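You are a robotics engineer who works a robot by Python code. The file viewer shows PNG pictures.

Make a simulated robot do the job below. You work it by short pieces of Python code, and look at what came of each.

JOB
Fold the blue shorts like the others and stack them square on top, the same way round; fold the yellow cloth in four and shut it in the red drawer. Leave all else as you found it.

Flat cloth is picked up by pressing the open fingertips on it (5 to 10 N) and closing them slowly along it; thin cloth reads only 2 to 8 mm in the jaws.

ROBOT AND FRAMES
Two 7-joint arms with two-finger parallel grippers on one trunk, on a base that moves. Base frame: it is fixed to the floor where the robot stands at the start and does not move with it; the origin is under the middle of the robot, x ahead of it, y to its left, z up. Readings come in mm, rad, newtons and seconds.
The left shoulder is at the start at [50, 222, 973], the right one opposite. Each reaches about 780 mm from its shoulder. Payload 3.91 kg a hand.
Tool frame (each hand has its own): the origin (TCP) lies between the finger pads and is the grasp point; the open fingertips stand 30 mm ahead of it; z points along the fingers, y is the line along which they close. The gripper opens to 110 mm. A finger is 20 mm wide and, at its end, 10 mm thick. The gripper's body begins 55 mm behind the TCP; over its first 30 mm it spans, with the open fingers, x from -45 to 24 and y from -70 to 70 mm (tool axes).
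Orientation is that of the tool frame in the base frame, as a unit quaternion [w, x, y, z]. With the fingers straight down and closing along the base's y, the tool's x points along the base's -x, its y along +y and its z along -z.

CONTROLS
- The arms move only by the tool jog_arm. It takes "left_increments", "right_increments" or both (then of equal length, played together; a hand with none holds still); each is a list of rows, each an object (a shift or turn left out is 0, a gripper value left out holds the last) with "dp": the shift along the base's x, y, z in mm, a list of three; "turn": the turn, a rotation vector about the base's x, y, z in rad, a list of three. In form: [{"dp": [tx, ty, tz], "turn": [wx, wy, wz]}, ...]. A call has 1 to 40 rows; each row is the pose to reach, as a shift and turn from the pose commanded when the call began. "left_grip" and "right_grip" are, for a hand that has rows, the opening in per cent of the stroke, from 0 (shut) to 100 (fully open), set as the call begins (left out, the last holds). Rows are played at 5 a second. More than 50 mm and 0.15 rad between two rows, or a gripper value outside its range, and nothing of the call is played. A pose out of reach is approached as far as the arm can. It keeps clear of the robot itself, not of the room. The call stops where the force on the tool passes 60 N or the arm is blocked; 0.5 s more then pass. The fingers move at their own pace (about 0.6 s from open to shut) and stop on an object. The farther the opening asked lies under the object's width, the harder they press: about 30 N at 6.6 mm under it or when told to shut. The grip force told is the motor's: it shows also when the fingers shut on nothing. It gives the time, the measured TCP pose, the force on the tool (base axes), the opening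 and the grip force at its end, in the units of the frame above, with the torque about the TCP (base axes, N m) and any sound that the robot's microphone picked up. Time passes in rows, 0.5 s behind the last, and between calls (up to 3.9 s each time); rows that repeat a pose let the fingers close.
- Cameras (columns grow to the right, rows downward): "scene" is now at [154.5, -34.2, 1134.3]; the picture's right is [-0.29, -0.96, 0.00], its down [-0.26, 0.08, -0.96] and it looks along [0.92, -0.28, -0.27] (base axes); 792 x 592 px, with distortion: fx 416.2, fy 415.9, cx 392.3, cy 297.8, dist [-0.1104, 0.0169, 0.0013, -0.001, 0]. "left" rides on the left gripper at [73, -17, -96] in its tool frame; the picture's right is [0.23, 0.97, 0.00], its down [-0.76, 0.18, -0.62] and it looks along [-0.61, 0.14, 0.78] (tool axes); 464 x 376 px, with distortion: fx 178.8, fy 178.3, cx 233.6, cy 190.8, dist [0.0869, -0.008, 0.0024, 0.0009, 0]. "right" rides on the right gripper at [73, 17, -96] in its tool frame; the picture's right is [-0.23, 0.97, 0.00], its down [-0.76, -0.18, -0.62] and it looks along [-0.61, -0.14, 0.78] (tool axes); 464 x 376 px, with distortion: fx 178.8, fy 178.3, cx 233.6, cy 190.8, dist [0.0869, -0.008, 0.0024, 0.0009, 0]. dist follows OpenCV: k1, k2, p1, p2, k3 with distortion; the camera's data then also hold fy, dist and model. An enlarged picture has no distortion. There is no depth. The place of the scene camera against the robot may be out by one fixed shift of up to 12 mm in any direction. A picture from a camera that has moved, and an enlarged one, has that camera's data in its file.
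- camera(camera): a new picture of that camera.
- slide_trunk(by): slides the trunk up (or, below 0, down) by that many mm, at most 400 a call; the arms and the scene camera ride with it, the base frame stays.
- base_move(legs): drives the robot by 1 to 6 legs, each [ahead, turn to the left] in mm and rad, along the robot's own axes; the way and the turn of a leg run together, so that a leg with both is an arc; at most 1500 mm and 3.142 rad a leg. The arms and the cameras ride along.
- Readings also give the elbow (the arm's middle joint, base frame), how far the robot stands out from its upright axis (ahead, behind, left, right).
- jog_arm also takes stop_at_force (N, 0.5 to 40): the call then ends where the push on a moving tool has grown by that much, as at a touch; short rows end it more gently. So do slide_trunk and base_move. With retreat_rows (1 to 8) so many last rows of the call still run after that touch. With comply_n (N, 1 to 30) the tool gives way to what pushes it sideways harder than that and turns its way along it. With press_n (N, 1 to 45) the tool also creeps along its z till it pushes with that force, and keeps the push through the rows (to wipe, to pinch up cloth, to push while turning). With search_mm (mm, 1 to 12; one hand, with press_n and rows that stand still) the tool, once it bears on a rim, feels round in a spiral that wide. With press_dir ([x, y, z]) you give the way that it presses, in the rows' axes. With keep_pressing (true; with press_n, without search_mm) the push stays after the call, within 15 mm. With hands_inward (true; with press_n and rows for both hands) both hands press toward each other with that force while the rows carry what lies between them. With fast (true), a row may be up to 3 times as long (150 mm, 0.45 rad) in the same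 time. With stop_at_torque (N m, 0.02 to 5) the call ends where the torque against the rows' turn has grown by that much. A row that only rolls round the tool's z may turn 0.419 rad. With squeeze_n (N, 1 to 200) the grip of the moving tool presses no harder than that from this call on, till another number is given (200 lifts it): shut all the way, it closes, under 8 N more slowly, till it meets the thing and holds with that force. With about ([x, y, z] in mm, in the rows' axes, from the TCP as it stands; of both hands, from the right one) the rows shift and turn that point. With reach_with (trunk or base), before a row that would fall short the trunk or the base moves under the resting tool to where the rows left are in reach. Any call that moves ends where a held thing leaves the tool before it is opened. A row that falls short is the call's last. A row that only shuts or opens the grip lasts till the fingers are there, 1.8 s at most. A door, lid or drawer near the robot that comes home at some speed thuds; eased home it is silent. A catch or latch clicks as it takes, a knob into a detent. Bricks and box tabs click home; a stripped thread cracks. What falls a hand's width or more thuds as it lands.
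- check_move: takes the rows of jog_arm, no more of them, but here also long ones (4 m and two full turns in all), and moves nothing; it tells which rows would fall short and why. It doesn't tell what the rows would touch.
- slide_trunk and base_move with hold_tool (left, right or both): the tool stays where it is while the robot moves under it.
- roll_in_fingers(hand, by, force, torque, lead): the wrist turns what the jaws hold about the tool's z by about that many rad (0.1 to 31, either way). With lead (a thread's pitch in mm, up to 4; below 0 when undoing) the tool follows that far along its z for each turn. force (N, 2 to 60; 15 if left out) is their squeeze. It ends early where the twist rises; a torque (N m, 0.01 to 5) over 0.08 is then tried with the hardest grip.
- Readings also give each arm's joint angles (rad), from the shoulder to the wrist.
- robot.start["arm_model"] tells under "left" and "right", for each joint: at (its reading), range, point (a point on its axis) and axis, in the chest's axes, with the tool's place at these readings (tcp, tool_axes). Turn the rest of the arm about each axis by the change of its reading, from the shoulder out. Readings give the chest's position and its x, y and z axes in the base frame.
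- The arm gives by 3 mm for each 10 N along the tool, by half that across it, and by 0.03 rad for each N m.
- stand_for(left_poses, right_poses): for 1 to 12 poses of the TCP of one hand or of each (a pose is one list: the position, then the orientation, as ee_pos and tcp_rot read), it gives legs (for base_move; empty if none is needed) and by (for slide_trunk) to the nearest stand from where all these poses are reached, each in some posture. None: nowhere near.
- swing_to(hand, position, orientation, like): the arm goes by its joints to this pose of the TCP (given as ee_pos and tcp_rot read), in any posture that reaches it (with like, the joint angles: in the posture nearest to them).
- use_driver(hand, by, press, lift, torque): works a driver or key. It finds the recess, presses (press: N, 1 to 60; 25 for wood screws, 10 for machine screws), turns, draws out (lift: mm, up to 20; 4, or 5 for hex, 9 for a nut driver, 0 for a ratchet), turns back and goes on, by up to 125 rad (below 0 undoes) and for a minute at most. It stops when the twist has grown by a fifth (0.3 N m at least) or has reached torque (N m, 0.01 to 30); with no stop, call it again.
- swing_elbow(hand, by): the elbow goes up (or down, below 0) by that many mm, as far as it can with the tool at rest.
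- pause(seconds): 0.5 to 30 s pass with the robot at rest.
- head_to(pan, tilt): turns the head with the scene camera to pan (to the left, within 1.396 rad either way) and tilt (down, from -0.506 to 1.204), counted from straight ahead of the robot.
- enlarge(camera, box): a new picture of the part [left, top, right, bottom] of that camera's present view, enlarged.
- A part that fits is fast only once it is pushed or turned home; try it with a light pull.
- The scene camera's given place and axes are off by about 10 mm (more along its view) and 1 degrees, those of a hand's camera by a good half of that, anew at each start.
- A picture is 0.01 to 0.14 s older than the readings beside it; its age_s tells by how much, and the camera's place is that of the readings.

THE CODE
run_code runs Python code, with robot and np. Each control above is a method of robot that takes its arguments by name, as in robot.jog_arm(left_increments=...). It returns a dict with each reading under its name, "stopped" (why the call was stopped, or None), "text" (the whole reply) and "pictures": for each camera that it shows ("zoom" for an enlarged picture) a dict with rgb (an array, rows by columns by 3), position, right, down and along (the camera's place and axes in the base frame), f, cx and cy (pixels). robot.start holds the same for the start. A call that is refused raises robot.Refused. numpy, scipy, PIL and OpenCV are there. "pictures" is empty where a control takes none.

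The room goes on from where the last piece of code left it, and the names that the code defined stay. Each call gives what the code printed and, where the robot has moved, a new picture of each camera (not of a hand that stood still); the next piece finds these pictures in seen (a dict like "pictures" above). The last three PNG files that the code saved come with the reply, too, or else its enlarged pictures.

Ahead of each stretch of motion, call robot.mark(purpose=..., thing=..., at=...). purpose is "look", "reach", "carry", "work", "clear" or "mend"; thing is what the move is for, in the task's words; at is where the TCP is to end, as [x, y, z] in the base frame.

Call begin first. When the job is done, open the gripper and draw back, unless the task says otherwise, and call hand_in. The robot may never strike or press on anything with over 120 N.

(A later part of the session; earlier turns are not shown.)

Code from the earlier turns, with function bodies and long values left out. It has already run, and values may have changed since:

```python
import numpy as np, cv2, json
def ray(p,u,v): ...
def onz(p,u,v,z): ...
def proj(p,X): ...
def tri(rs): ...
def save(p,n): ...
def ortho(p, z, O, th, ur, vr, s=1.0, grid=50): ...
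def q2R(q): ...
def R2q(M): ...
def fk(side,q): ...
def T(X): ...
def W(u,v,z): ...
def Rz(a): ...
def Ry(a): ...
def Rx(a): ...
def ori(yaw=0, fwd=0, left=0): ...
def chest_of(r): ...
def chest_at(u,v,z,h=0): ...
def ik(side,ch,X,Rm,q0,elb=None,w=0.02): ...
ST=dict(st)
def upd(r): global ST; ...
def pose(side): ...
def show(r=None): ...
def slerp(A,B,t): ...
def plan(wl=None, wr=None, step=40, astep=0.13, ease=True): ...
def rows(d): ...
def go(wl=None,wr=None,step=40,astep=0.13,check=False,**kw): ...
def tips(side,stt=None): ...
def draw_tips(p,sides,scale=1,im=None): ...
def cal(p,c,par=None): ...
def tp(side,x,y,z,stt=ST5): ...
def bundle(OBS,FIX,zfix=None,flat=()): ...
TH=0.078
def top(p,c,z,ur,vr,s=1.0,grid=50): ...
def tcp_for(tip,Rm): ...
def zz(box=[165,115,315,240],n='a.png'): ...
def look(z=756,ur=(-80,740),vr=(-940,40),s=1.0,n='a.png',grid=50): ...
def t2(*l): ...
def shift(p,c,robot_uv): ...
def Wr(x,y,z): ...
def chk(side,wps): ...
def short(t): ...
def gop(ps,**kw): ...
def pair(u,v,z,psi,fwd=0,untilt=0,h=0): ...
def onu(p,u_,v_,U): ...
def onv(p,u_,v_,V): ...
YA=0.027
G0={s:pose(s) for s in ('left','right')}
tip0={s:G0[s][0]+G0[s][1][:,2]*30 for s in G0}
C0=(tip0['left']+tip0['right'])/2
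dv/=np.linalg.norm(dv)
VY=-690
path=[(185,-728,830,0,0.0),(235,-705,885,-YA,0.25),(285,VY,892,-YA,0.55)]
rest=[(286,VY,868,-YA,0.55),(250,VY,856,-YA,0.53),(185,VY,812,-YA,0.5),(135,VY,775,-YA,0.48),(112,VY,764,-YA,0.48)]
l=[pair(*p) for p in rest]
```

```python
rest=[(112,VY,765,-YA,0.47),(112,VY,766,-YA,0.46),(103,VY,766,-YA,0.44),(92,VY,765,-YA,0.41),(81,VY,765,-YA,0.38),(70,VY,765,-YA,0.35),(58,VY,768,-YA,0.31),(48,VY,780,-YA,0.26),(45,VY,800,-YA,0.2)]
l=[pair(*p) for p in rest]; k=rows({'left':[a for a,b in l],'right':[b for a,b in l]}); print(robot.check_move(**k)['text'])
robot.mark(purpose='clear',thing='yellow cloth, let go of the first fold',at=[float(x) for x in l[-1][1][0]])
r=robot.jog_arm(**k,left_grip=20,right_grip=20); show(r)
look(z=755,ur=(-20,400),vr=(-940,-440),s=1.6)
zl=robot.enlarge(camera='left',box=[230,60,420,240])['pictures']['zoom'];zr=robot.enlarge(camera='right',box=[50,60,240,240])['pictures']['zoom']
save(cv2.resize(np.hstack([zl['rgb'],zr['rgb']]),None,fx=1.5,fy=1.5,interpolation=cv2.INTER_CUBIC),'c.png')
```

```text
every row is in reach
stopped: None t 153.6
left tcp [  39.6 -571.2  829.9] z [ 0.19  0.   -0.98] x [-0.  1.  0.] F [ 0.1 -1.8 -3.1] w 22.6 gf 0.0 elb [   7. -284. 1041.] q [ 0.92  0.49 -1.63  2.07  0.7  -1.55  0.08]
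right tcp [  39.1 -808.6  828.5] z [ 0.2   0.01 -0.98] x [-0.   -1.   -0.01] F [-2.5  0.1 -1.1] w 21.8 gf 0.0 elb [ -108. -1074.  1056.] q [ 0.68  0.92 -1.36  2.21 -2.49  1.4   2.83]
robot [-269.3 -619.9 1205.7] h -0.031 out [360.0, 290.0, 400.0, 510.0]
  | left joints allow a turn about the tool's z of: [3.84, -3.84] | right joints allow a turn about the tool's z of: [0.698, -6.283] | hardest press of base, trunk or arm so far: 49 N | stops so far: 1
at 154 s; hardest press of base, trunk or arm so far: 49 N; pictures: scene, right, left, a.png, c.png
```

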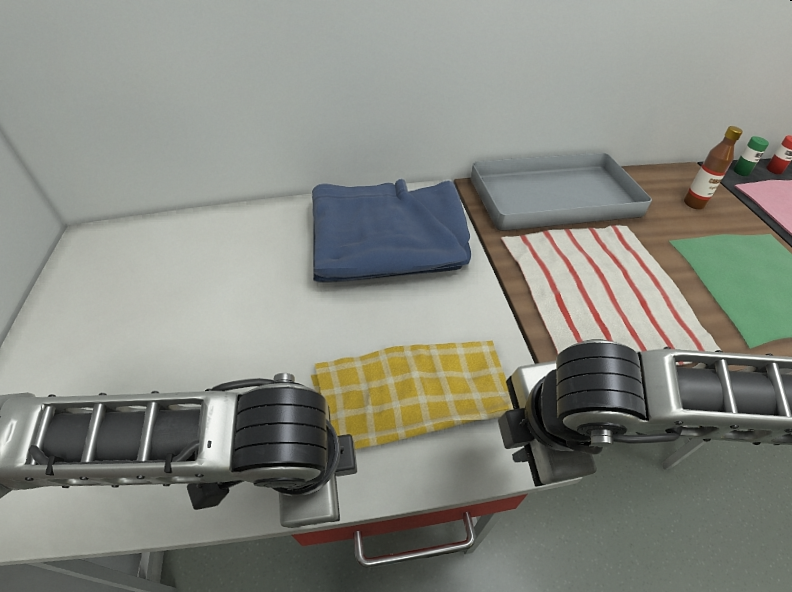

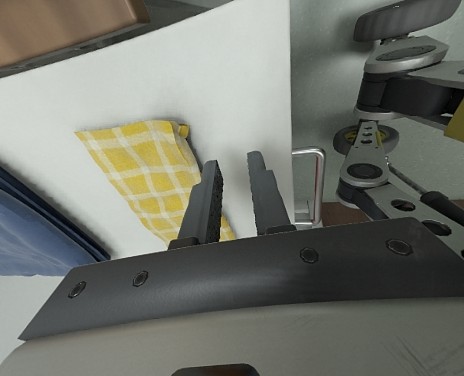

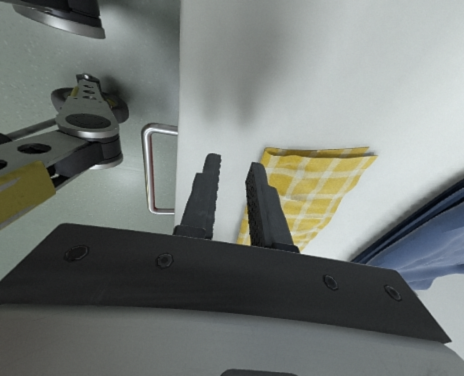

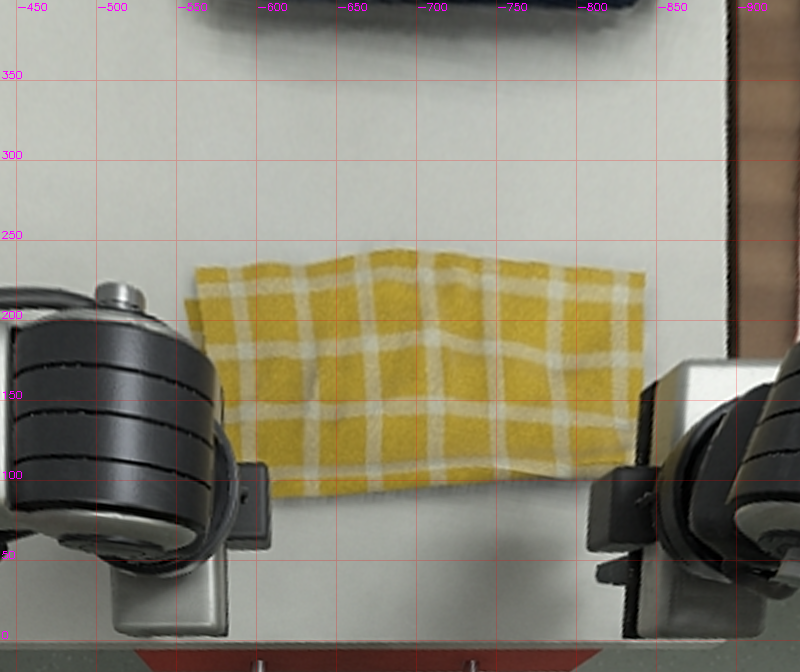

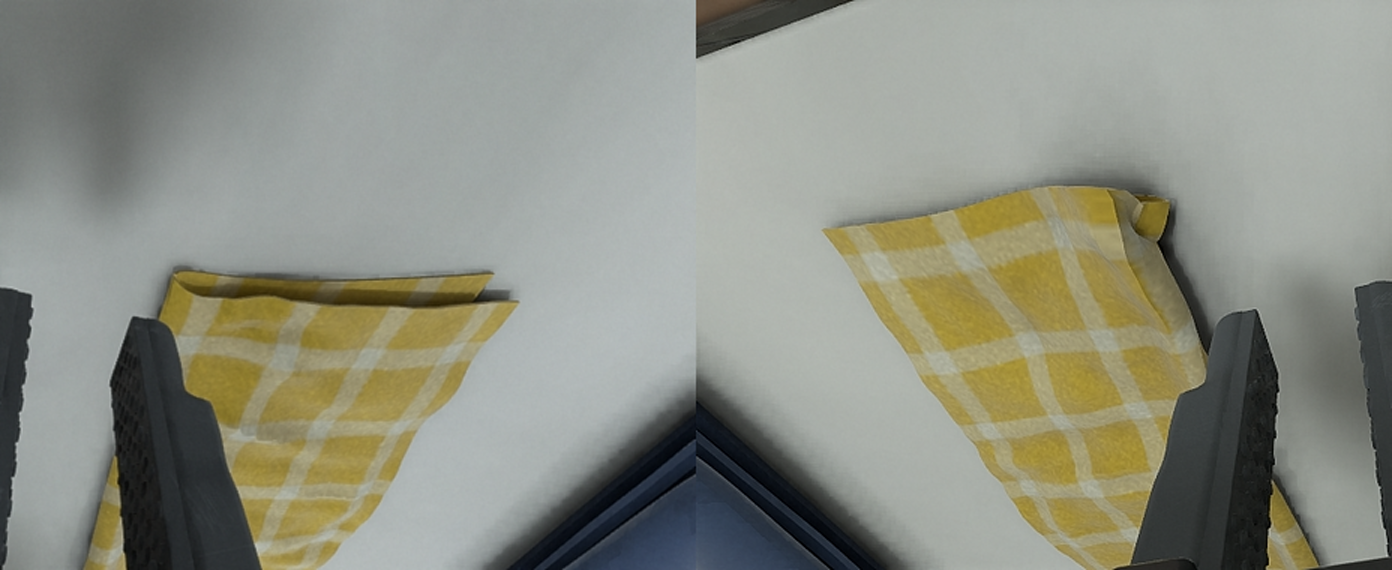

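```python
P15=dict(seen)
Zy2=robot.enlarge(camera='scene',box=[420,330,540,440])['pictures']['zoom']; save(Zy2,'a.png')
zr=robot.enlarge(camera='right',box=[140,105,215,180])['pictures']['zoom']; save(cv2.resize(zr['rgb'],None,fx=2,fy=2,interpolation=cv2.INTER_CUBIC),'b.png')
a=top(P15['left'],'left',756,(60,270),(-720,-530),2.5,20); b=top(P15['right'],'right',756,(60,270),(-870,-680),2.5,20)
save(np.hstack([a,b]),'c.png')
```

```text
at 154 s; hardest press of base, trunk or arm so far: 49 N; pictures: a.png, b.png, c.png
```

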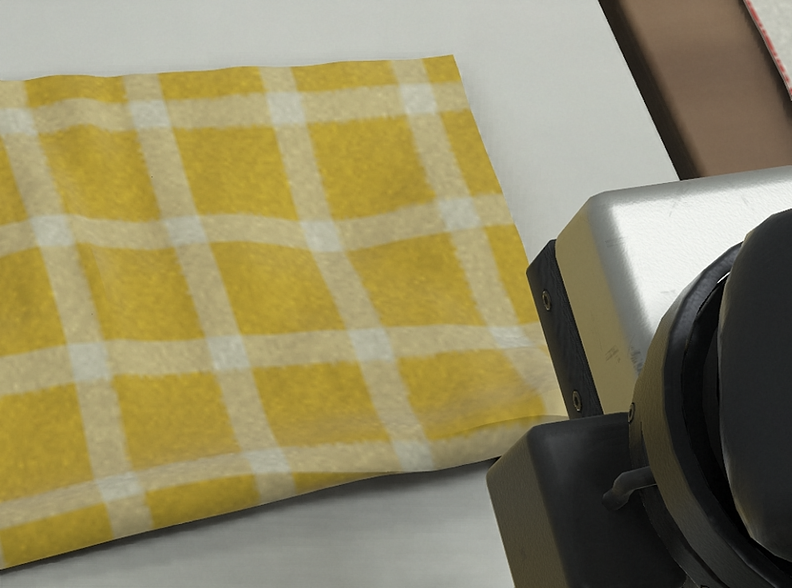

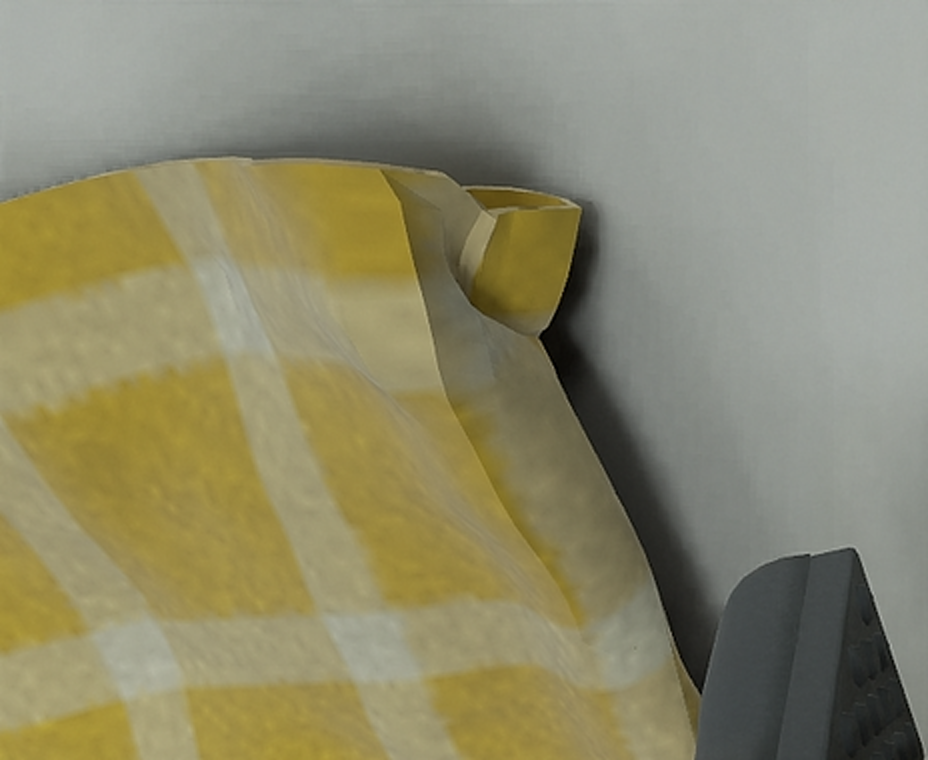

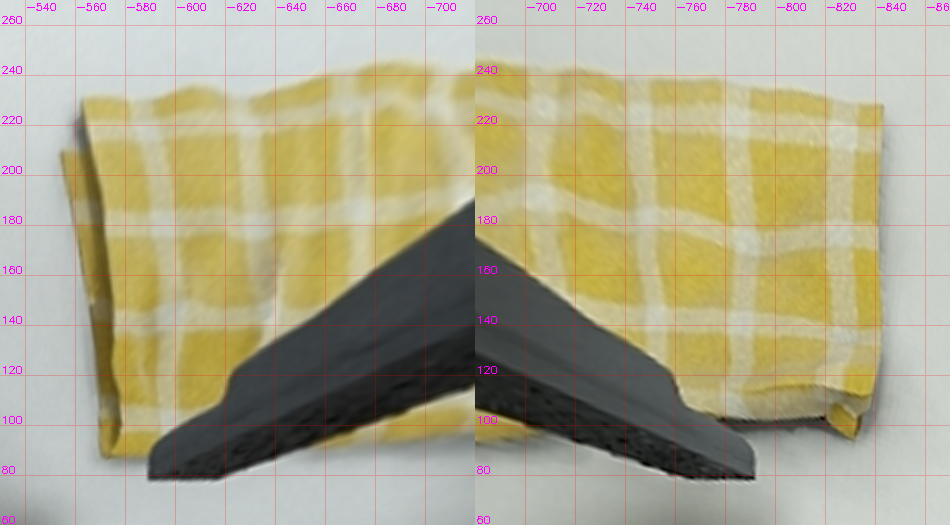

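```python
R2=ori(np.pi+0.025); g2=W(163,-693,0)
RLh=ori(-np.pi/2,fwd=0.35)
wl=[(tcp_for(W(35,-540,815),ori(-np.pi/2,fwd=.27)),ori(-np.pi/2,fwd=.27)),(tcp_for(W(25,-515,825),RLh),RLh),(tcp_for(W(22,-510,825),RLh),RLh)]
wr=[(tcp_for(W(110,-760,815),ori(2.4,fwd=.1)),ori(2.4,fwd=.1)),(tcp_for(g2+[0,0,790],R2),R2),(tcp_for(g2+[0,0,763],R2),R2)]
go(wl,wr,step=[40,40,14],astep=0.145,check=True)
robot.mark(purpose='reach',thing='yellow cloth, middle of the strip',at=[float(x) for x in g2+[0,0,783]])
r=go(wl,wr,step=[40,40,14],astep=0.145,right_grip=55,left_grip=30)
hold=[{'dp':[0,0,0]}]*10
r=robot.jog_arm(right_increments=hold,press_n=7); show(r)
print(T(tips('right').mean(1)).round(1))
```

```text
14 rows: every row is in reach
stopped: None t 156.9
left tcp [  11.7 -510.9  853. ] z [ 0.34  0.   -0.94] x [-0.  1.  0.] F [ 1.1 -3.3 -2.7] w 33.4 gf 0.1 elb [ -20. -226. 1059.] q [ 0.92  0.72 -1.74  2.36  0.46 -1.59  0.17]
right tcp [ 163.1 -692.8  792.7] z [ 0.  0. -1.] x [1.   0.03 0.  ] F [-1.5 -0.5  0.6] w 60.8 gf 0.0 elb [  19. -931. 1060.] q [ 1.04  0.33 -1.56  1.4  -2.05  1.33  1.06]
robot [-269.3 -619.9 1205.5] h -0.031 out [540.0, 290.0, 470.0, 360.0]
  | left joints allow a turn about the tool's z of: [3.84, -3.84] | right joints allow a turn about the tool's z of: [2.443, -4.189] | hardest press of base, trunk or arm so far: 49 N | stops so far: 1
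stopped: None t 159.0
left tcp [  11.4 -510.8  853. ] z [ 0.34  0.   -0.94] x [-0.  1.  0.] F [ 1.1 -3.3 -2.7] w 33.4 gf 0.1 elb [ -20. -226. 1059.] q [ 0.92  0.72 -1.74  2.36  0.46 -1.59  0.17]
right tcp [ 163.4 -692.8  781.5] z [ 0. -0. -1.] x [1.   0.03 0.  ] F [-3.4 -0.5  6.6] w 60.8 gf 0.2 elb [  17. -927. 1055.] q [ 1.02  0.32 -1.57  1.37 -2.06  1.31  1.05]
robot [-269.2 -619.9 1205.5] h -0.031 out [540.0, 290.0, 470.0, 360.0]
  | left_mean force: [1.46, -3.22, -2.68] | right_mean force: [-2.64, -0.52, 3.75] | right joints allow a turn about the tool's z of: [2.443, -4.014] | hardest press of base, trunk or arm so far: 49 N | stops so far: 1
[[ 164.5 -728.1  751.5]
 [ 162.6 -657.4  751.5]]
at 159 s; hardest press of base, trunk or arm so far: 49 N; pictures: scene, right, left
```

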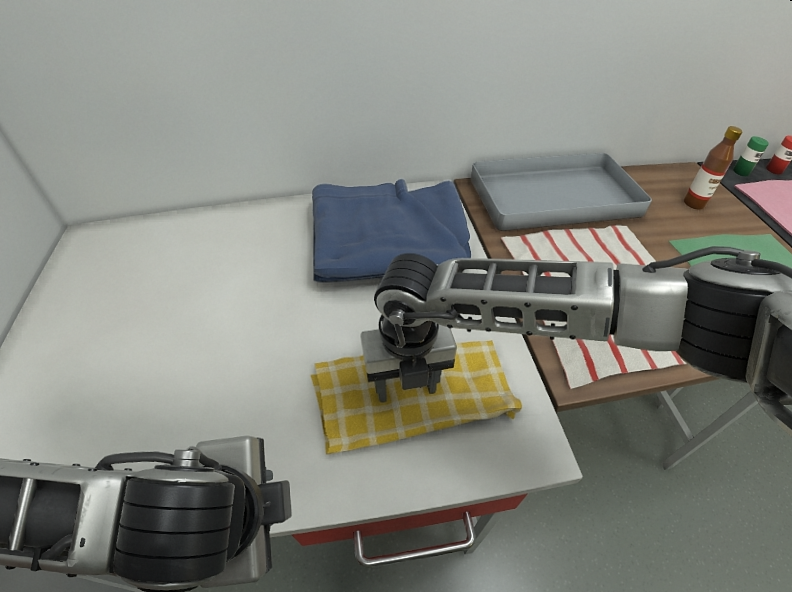

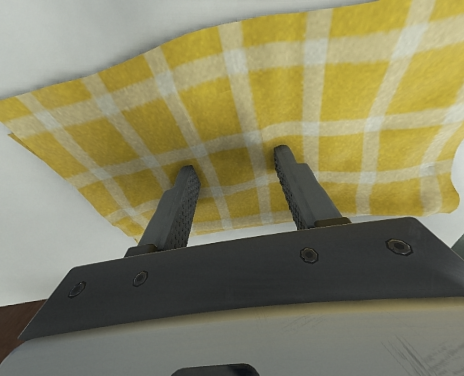

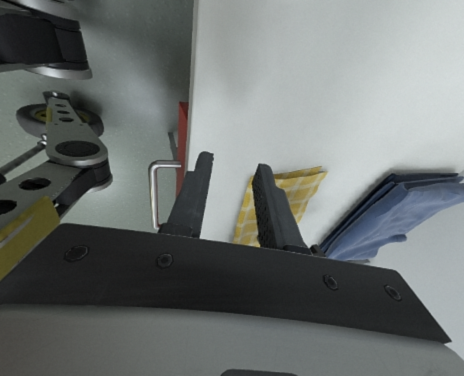

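```python
robot.mark(purpose='work',thing='yellow cloth, pinch up the second fold',at=[float(x) for x in ST['right_ee_pos']])
hold=[{'dp':[0,0,0]}]*9
r=robot.jog_arm(right_increments=hold,press_n=7,right_grip=0,squeeze_n=25); show(r)
save(robot.enlarge(camera='scene',box=[300,320,540,470])['pictures']['zoom'],'a.png')
```

```text
stopped: None t 162.8
left tcp [  11.6 -510.8  853.1] z [ 0.34  0.   -0.94] x [-0.  1.  0.] F [ 1.3 -3.3 -2.6] w 33.4 gf 0.1 elb [ -20. -226. 1059.] q [ 0.92  0.72 -1.74  2.36  0.46 -1.59  0.17]
right tcp [ 163.8 -691.9  781.9] z [ 0.01  0.01 -1.  ] x [1.   0.03 0.01] F [-0.8  0.6  6.2] w 3.4 gf 25.9 elb [  17. -928. 1055.] q [ 1.02  0.32 -1.57  1.37 -2.06  1.3   1.05]
robot [-269.2 -619.9 1205.5] h -0.031 out [540.0, 290.0, 470.0, 360.0]
  | left_mean force: [1.5, -3.2, -2.67] | right_mean force: [-2.02, 0.58, 7.04] | right joints allow a turn about the tool's z of: [2.443, -4.189] | hardest press of base, trunk or arm so far: 49 N | stops so far: 1
at 163 s; hardest press of base, trunk or arm so far: 49 N; pictures: scene, right, a.png
```

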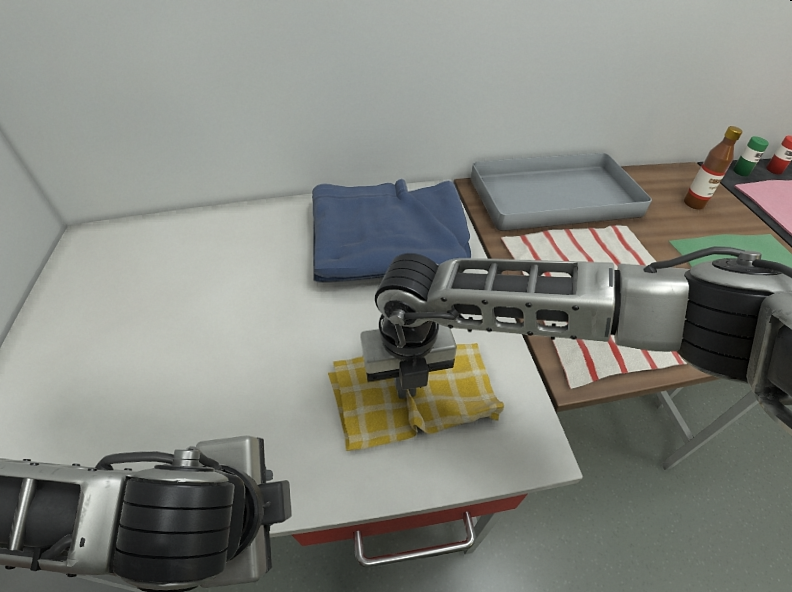

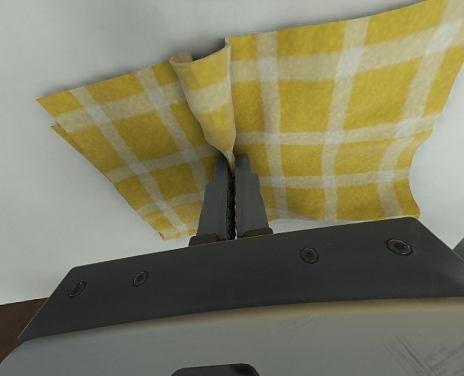

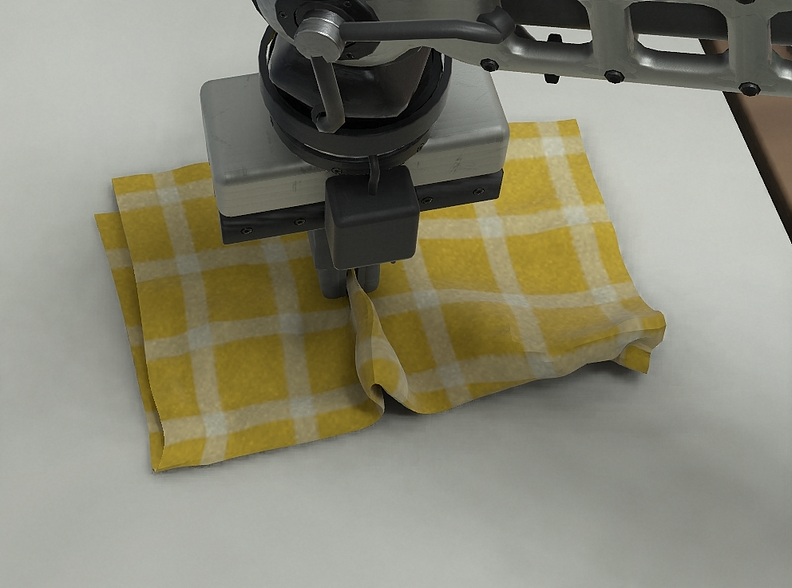

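```python
robot.mark(purpose='carry',thing='yellow cloth, folded in four',at=[float(x) for x in W(165,-700,935)])
R3=ori(np.pi)
r=go(None,[(tcp_for(W(165,-695,830),R2),R2),(tcp_for(W(168,-705,905),R3),R3)],step=[16,19],squeeze_n=200)
save(robot.enlarge(camera='scene',box=[320,260,520,420])['pictures']['zoom'],'a.png')
zl=robot.enlarge(camera='left',box=[230,130,400,270])['pictures']['zoom'];zr=robot.enlarge(camera='right',box=[130,30,330,230])['pictures']['zoom']
save(cv2.resize(np.hstack([zl['rgb'],zr['rgb']]),None,fx=1.5,fy=1.5,interpolation=cv2.INTER_CUBIC),'c.png')
```

```text
stopped: None t 165.1
left tcp [  11.8 -510.7  853. ] z [ 0.34  0.   -0.94] x [-0.  1.  0.] F [ 0.9 -2.9 -2.7] w 33.4 gf 0.0 elb [ -20. -226. 1059.] q [ 0.92  0.72 -1.74  2.36  0.46 -1.59  0.17]
right tcp [ 167.3 -705.9  931.9] z [-0.   -0.01 -1.  ] x [ 1.  0. -0.] F [-0.2  0.1 -0.5] w 3.4 gf 25.8 elb [  35. -960. 1119.] q [ 1.24  0.44 -1.42  1.65 -1.87  1.61  1.16]
robot [-269.3 -619.9 1205.5] h -0.031 out [540.0, 290.0, 470.0, 390.0]
  | right joints allow a turn about the tool's z of: [2.094, -4.189] | hardest press of base, trunk or arm so far: 49 N | stops so far: 1
at 165 s; hardest press of base, trunk or arm so far: 49 N; pictures: scene, right, a.png, c.png
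```

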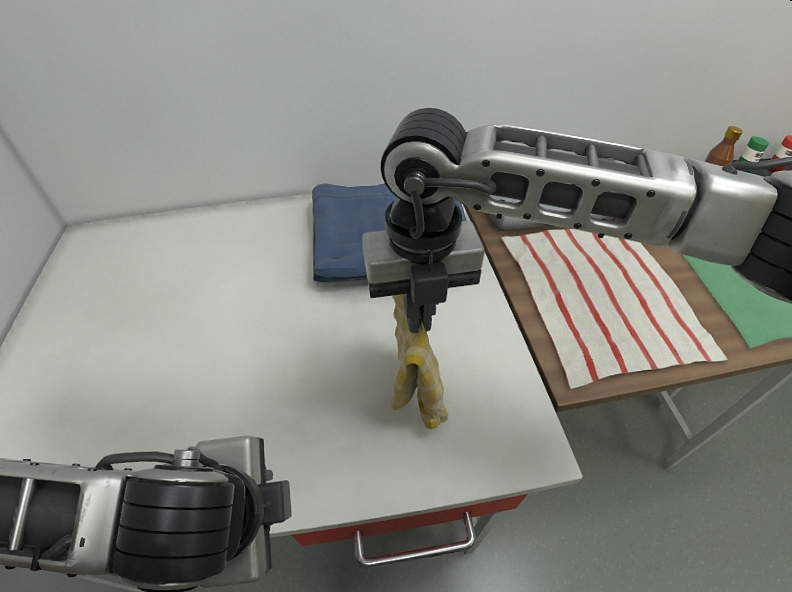

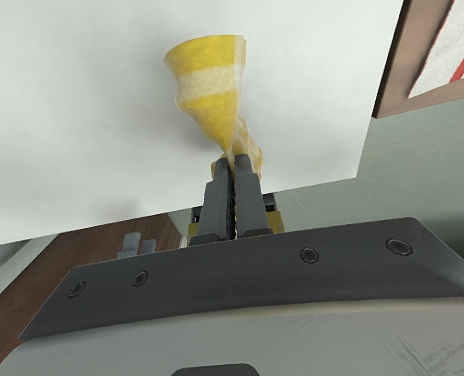

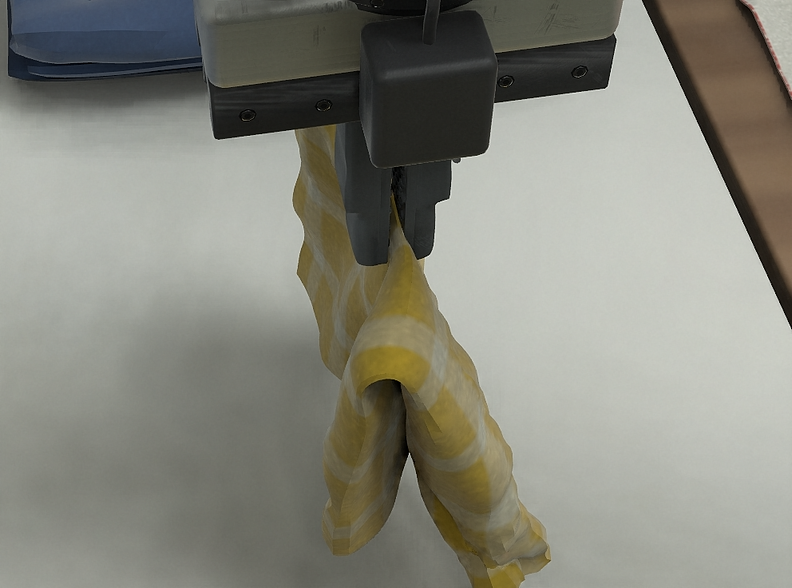

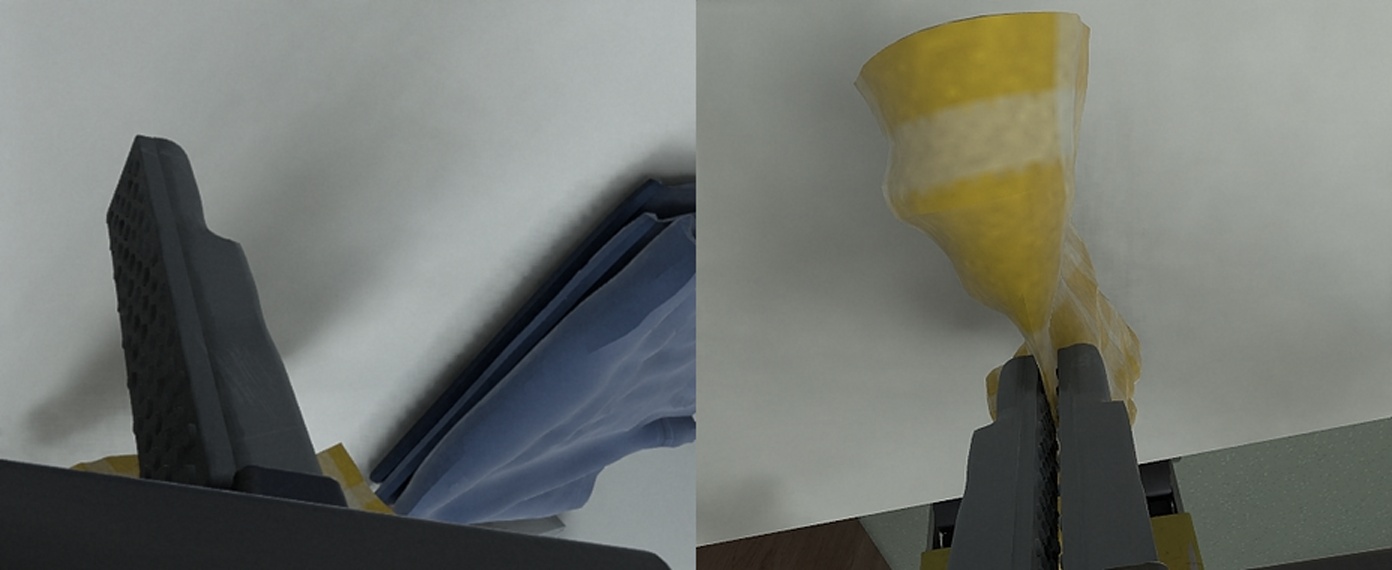

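```python
robot.mark(purpose='reach',thing='red drawer handle',at=[float(x) for x in W(-43,-660,690)])
r=robot.base_move(legs=[[-320,0.031]]); show(r)
r=robot.slide_trunk(by=-100,hold_tool='right'); show(r)
c=chest_of(ST)
THG=0.7
RH=ori(-np.pi/2,fwd=THG)
bar=W(-36.5,-662,683.5)
gH=bar-RH[:,2]*10
q=np.array(ST['left_joint angles'])
for X in (gH-RH[:,2]*60,gH,gH+Rz(TH)@[-110,0,0],gH+Rz(TH)@[-220,0,0]):
    q,e,a_,pp=ik('left',c,X,RH,q); print(T(X).round(0),q,round(e,1),pp[3].round(0),pp[5].round(0))
```

```text
stopped: None t 167.7
left tcp [-311.7 -497.   853.1] z [ 0.34  0.01 -0.94] x [-0.03  1.    0.  ] F [-1.6 -1.5 -2.1] w 33.4 gf 0.1 elb [-351. -213. 1059.] q [ 0.92  0.72 -1.74  2.36  0.46 -1.59  0.17]
right tcp [-150.4 -687.5  932.1] z [-0.   -0.01 -1.  ] x [ 1.    0.03 -0.  ] F [-2.7 -0.6 -0.8] w 3.4 gf 25.5 elb [-275. -946. 1119.] q [ 1.24  0.44 -1.42  1.65 -1.87  1.61  1.16]
robot [-589.7 -616.6 1205.5] h -0.001 out [540.0, 290.0, 470.0, 390.0]
  | hardest press of base, trunk or arm so far: 49 N | stops so far: 1
stopped: None t 169.8
left tcp [-311.7 -497.2  753.7] z [ 0.34  0.01 -0.94] x [-0.03  1.    0.  ] F [-0.1 -1.7 -1.5] w 33.4 gf 0.0 elb [-352. -214.  959.] q [ 0.92  0.72 -1.74  2.36  0.46 -1.59  0.17]
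right tcp [-150.5 -687.5  932.7] z [-0.   -0.01 -1.  ] x [ 1.    0.03 -0.  ] F [-0.9 -2.  -0.4] w 3.4 gf 25.8 elb [-265. -945. 1065.] q [ 1.41  0.43 -1.31  1.69 -1.7   1.79  1.19]
robot [-591.5 -620.1 1105.7] h 0.002 out [540.0, 290.0, 460.0, 390.0]
  | hardest press of base, trunk or arm so far: 49 N | stops so far: 1
[ -82. -662.  737.] [ 1.06  0.07 -1.68  1.34  0.37 -1.25 -0.01] 0.0 [-280. -394.  959.] [-204. -662.  882.]
[ -43. -662.  691.] [ 1.01 -0.04 -1.69  1.    0.37 -1.03 -0.07] 0.0 [-289. -426.  947.] [-165. -662.  836.]
[-153. -662.  691.] [ 0.93  0.09 -1.76  1.46  0.22 -1.34  0.15] 0.0 [-303. -388.  924.] [-275. -662.  836.]
[-263. -662.  691.] [ 0.81  0.09 -1.87  1.73  0.08 -1.61  0.3 ] 0.0 [-327. -386.  897.] [-385. -662.  836.]
at 170 s; hardest press of base, trunk or arm so far: 49 N; pictures: scene, right, left
```

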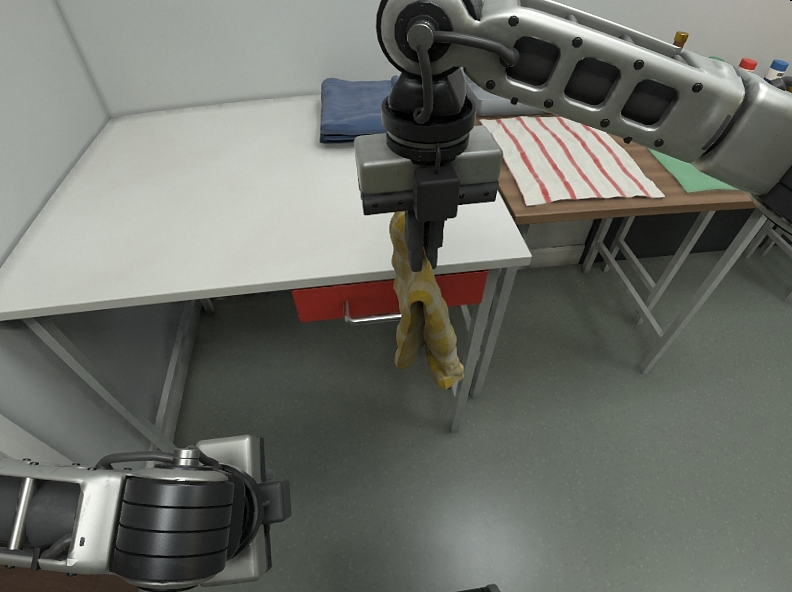

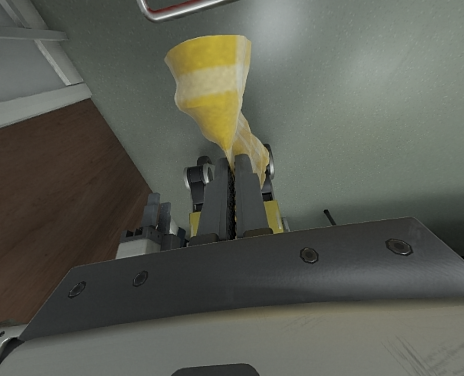

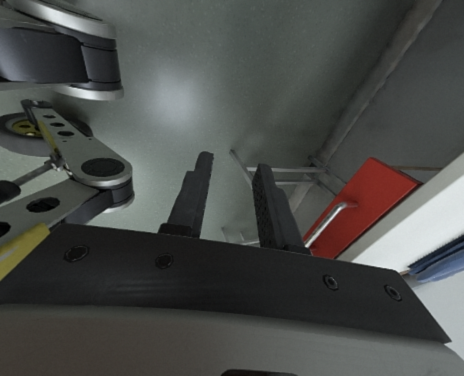

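```python
pre=gH-RH[:,2]*55
wl=[(W(-220,-560,760),ori(-np.pi/2,fwd=0.5)),(W(-130,-645,755),ori(-np.pi/2,fwd=0.66)),(pre,RH)]
wr=[(tcp_for(W(-140,-790,910),R3),R3),(tcp_for(W(-130,-865,915),R3),R3),(tcp_for(W(-128,-880,915),R3),R3)]
go(wl,wr,step=[32,32,22],check=True)
r=go(wl,wr,step=[32,32,22],left_grip=27)
P16=dict(seen)
ZH=robot.enlarge(camera='left',box=[180,70,340,240])['pictures']['zoom']; save(cv2.resize(ZH['rgb'],None,fx=2,fy=2,interpolation=cv2.INTER_CUBIC),'a.png')
im=np.ascontiguousarray(cv2.resize(ZH['rgb'],None,fx=2,fy=2,interpolation=cv2.INTER_CUBIC))
for X in [W(-36.5,v,683.5) for v in (-615,-640,-662,-690,-730)]+[W(2.8,-599,680),W(0,-662,750)]:
    uv=(proj(cal(ZH,'left'),X)[0]+.5)*2; cv2.circle(im,(int(uv[0]),int(uv[1])),4,(0,255,0),-1)
save(im,'a.png')
```

```text
11 rows: every row is in reach
stopped: None t 172.5
left tcp [ -79.1 -662.4  732.5] z [ 0.64 -0.   -0.76] x [-0.  1. -0.] F [ 0.6  0.5 -4.5] w 29.4 gf 0.0 elb [-284. -395.  951.] q [ 1.03  0.06 -1.64  1.32  0.34 -1.25 -0.03]
right tcp [-128.  -880.3  944.4] z [ 0. -0. -1.] x [1. 0. 0.] F [-0.   3.2  0.2] w 3.4 gf 26.2 elb [ -346. -1063.  1085.] q [ 1.44  0.92 -1.3   1.71 -1.63  1.75  0.77]
robot [-591.4 -620.1 1105.5] h 0.002 out [560.0, 290.0, 290.0, 520.0]
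  | left joints allow a turn about the tool's z of: [3.491, -3.142] | right joints allow a turn about the tool's z of: [2.269, -3.665] | hardest press of base, trunk or arm so far: 49 N | stops so far: 1
at 172 s; hardest press of base, trunk or arm so far: 49 N; pictures: scene, right, left, a.png
```

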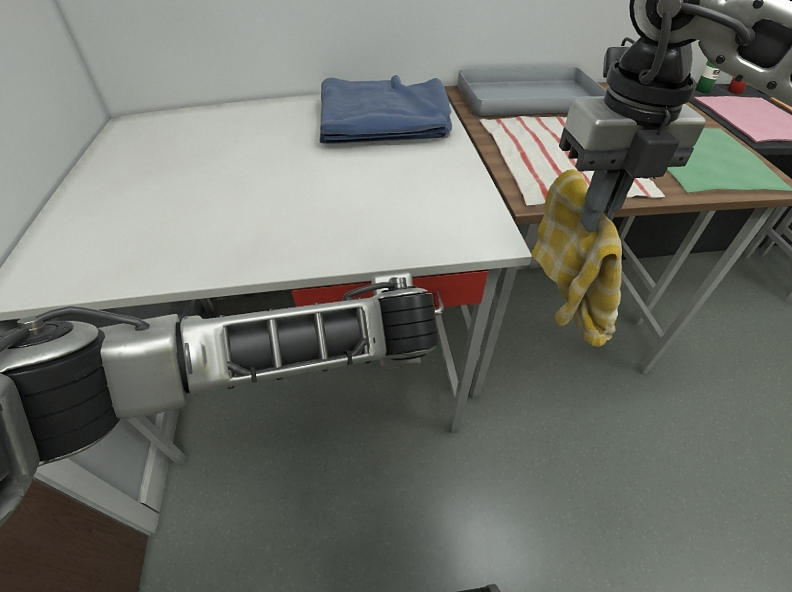

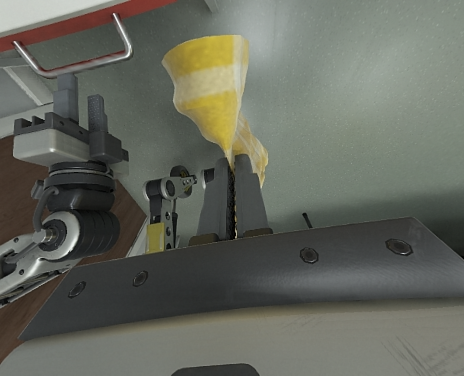

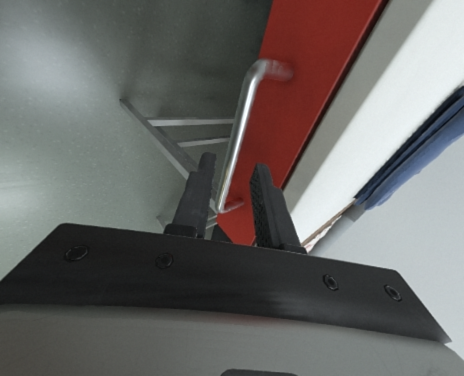

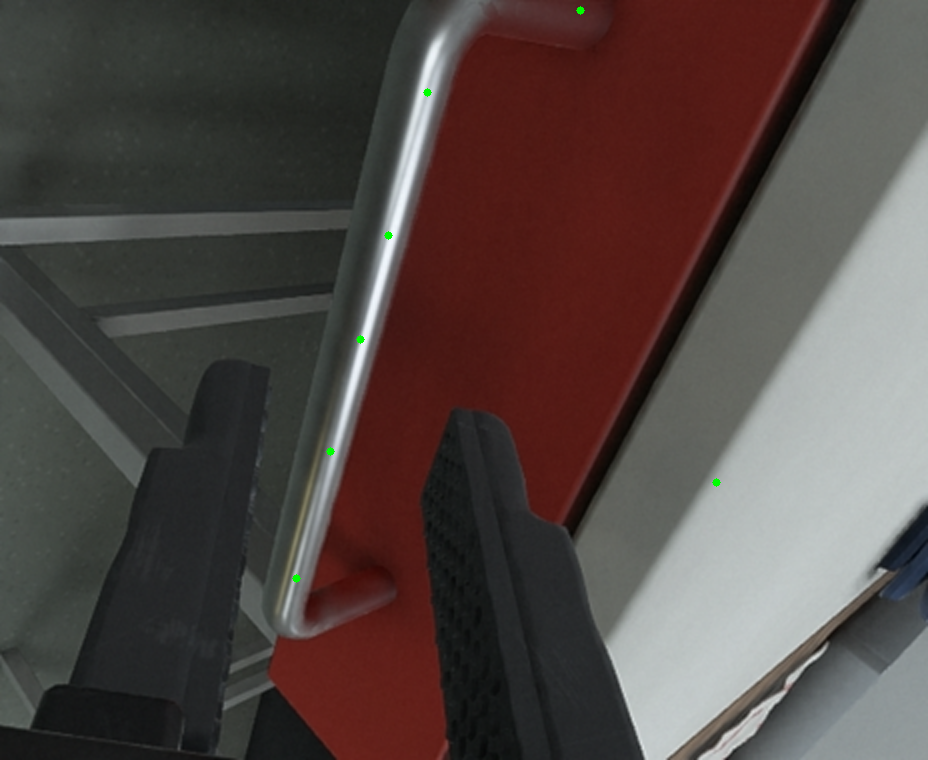

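```python
gH=W(-37.5,-662,682.5)-RH[:,2]*10
robot.mark(purpose='reach',thing='red drawer handle',at=[float(x) for x in gH])
r=go([(gH,RH)],None,step=19)
r=robot.jog_arm(left_increments=[{'dp':[0,0,0]}]*2,left_grip=0,squeeze_n=200); show(r)
if 5<ST['left_grip_width']<16:
    p0,M0=pose('left'); eu=Rz(TH)@np.array([1.,0,0])
    ds=[3,8,15,25,38,54,72,92,112,132,152,170,186,200,210,216]
    k=rows({'left':[(p0-eu*d_,M0) for d_ in ds]}); print(robot.check_move(**k)['text'])
```

```text
stopped: None t 173.6
left tcp [ -43.8 -661.1  690.3] z [ 0.65  0.   -0.76] x [0. 1. 0.] F [ 1.5 -1.4 -2.4] w 29.4 gf 0.0 elb [-293. -424.  941.] q [ 0.99 -0.03 -1.65  1.    0.34 -1.04 -0.1 ]
right tcp [-128.  -880.   944.5] z [ 0. -0. -1.] x [1. 0. 0.] F [-0.2  3.1  0.2] w 3.4 gf 26.3 elb [ -346. -1063.  1085.] q [ 1.44  0.92 -1.3   1.71 -1.63  1.75  0.77]
robot [-591.5 -620.1 1105.5] h 0.002 out [580.0, 290.0, 290.0, 520.0]
  | left joints allow a turn about the tool's z of: [3.316, -3.665] | hardest press of base, trunk or arm so far: 49 N | stops so far: 1
stopped: None t 174.4
left tcp [ -43.1 -661.   690.7] z [ 0.64  0.   -0.76] x [-0.  1. -0.] F [ 2.5 -1.4 -1.2] w 11.7 gf 29.8 elb [-293. -424.  941.] q [ 0.99 -0.03 -1.65  1.    0.33 -1.04 -0.09]
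right tcp [-128.  -880.   944.3] z [ 0. -0. -1.] x [1. 0. 0.] F [-0.2  3.   0. ] w 3.4 gf 25.6 elb [ -346. -1063.  1085.] q [ 1.44  0.92 -1.3   1.71 -1.63  1.75  0.77]
robot [-591.4 -620.1 1105.5] h 0.002 out [580.0, 290.0, 290.0, 520.0]
  | left_mean force: [1.91, -1.25, -1.89] | right_mean force: [-0.46, 3.14, 0.11] | left joints allow a turn about the tool's z of: [3.316, -3.665] | hardest press of base, trunk or arm so far: 49 N | stops so far: 1
every row is in reach
at 174 s; hardest press of base, trunk or arm so far: 49 N; pictures: scene, left
```

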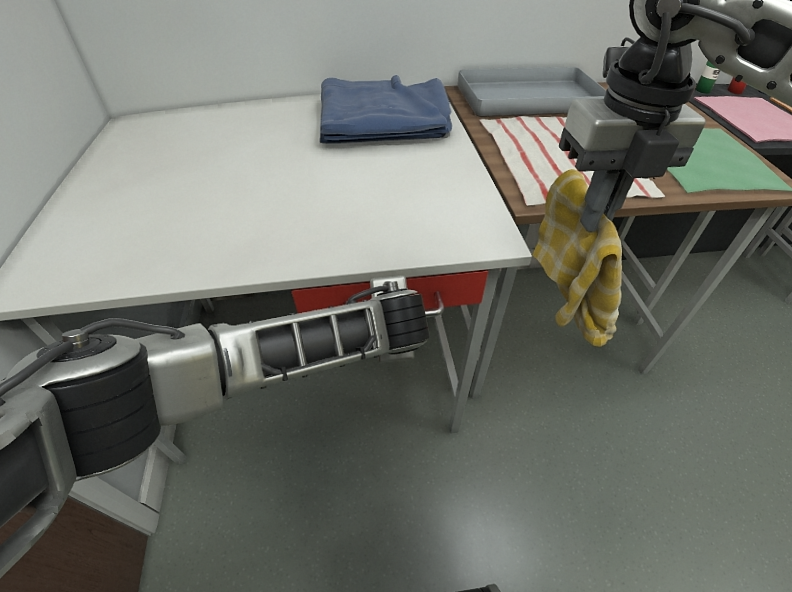

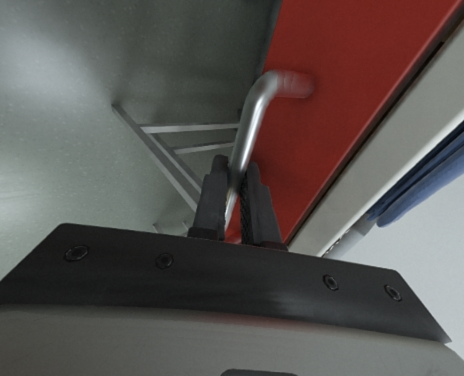

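```python
H0=pose('left')
robot.mark(purpose='work',thing='red drawer, pull it open',at=[float(x) for x in p0-eu*216])
ds=[3,8,15,25,38,54,72,92,112,130,143,150]
r=robot.jog_arm(**rows({'left':[(p0-eu*d_,M0) for d_ in ds]})); show(r)
```

```text
stopped: None t 177.2
left tcp [-188.7 -661.1  690.7] z [ 0.65  0.   -0.76] x [-0.  1. -0.] F [10.1 -1.1 -2.4] w 11.7 gf 29.9 elb [-313. -383.  911.] q [ 0.87  0.1  -1.77  1.57  0.14 -1.44  0.19]
right tcp [-127.6 -880.   944.2] z [ 0. -0. -1.] x [1. 0. 0.] F [-0.6  2.9  0.3] w 3.4 gf 25.3 elb [ -346. -1063.  1084.] q [ 1.44  0.92 -1.3   1.71 -1.63  1.75  0.77]
robot [-591.4 -620.1 1105.1] h 0.002 out [560.0, 290.0, 290.0, 520.0]
  | left joints allow a turn about the tool's z of: [3.84, -2.618] | hardest press of base, trunk or arm so far: 49 N | stops so far: 1
at 177 s; hardest press of base, trunk or arm so far: 49 N; pictures: scene, left
```

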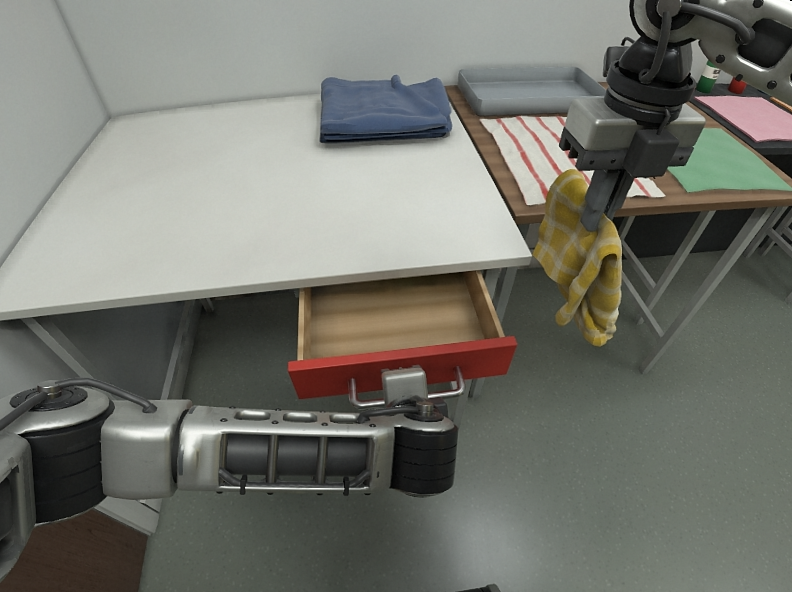

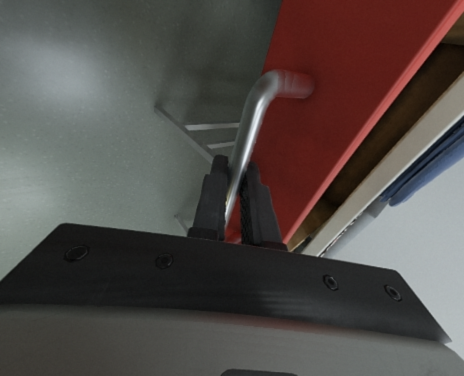

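```python
inc=[{'dp':[float(x) for x in -eu*d_]} for d_ in (10,25,40,55,68,78)]
print(robot.check_move(left_increments=inc)['text'])
r=robot.jog_arm(left_increments=inc,stop_at_force=14); show(r)
ZD=robot.enlarge(camera='scene',box=[260,250,560,470])['pictures']['zoom']; save(ZD,'a.png')
ZDr=robot.enlarge(camera='right',box=[0,0,240,200])['pictures']['zoom']; save(cv2.resize(ZDr['rgb'],None,fx=2,fy=2,interpolation=cv2.INTER_CUBIC),'b.png')
save(robot.enlarge(camera='scene',box=[510,150,670,370])['pictures']['zoom'],'c.png')
```

```text
every row is in reach
stopped: None t 180.8
left tcp [-266.5 -661.2  690.7] z [ 0.65  0.   -0.76] x [-0.  1. -0.] F [13.1 -2.1  0.1] w 11.7 gf 29.8 elb [-333. -384.  891.] q [ 0.79  0.1  -1.86  1.74  0.04 -1.63  0.29]
right tcp [-127.6 -880.1  944.1] z [ 0. -0. -1.] x [1. 0. 0.] F [-0.6  3.   0.4] w 3.4 gf 25.5 elb [ -346. -1063.  1084.] q [ 1.44  0.92 -1.3   1.71 -1.63  1.75  0.77]
robot [-591.4 -620.2 1105.2] h 0.002 out [560.0, 290.0, 290.0, 520.0]
  | left joints allow a turn about the tool's z of: [4.014, -2.094] | hardest press of base, trunk or arm so far: 49 N | stops so far: 1
at 181 s; hardest press of base, trunk or arm so far: 49 N; pictures: scene, left, a.png, b.png, c.png
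```

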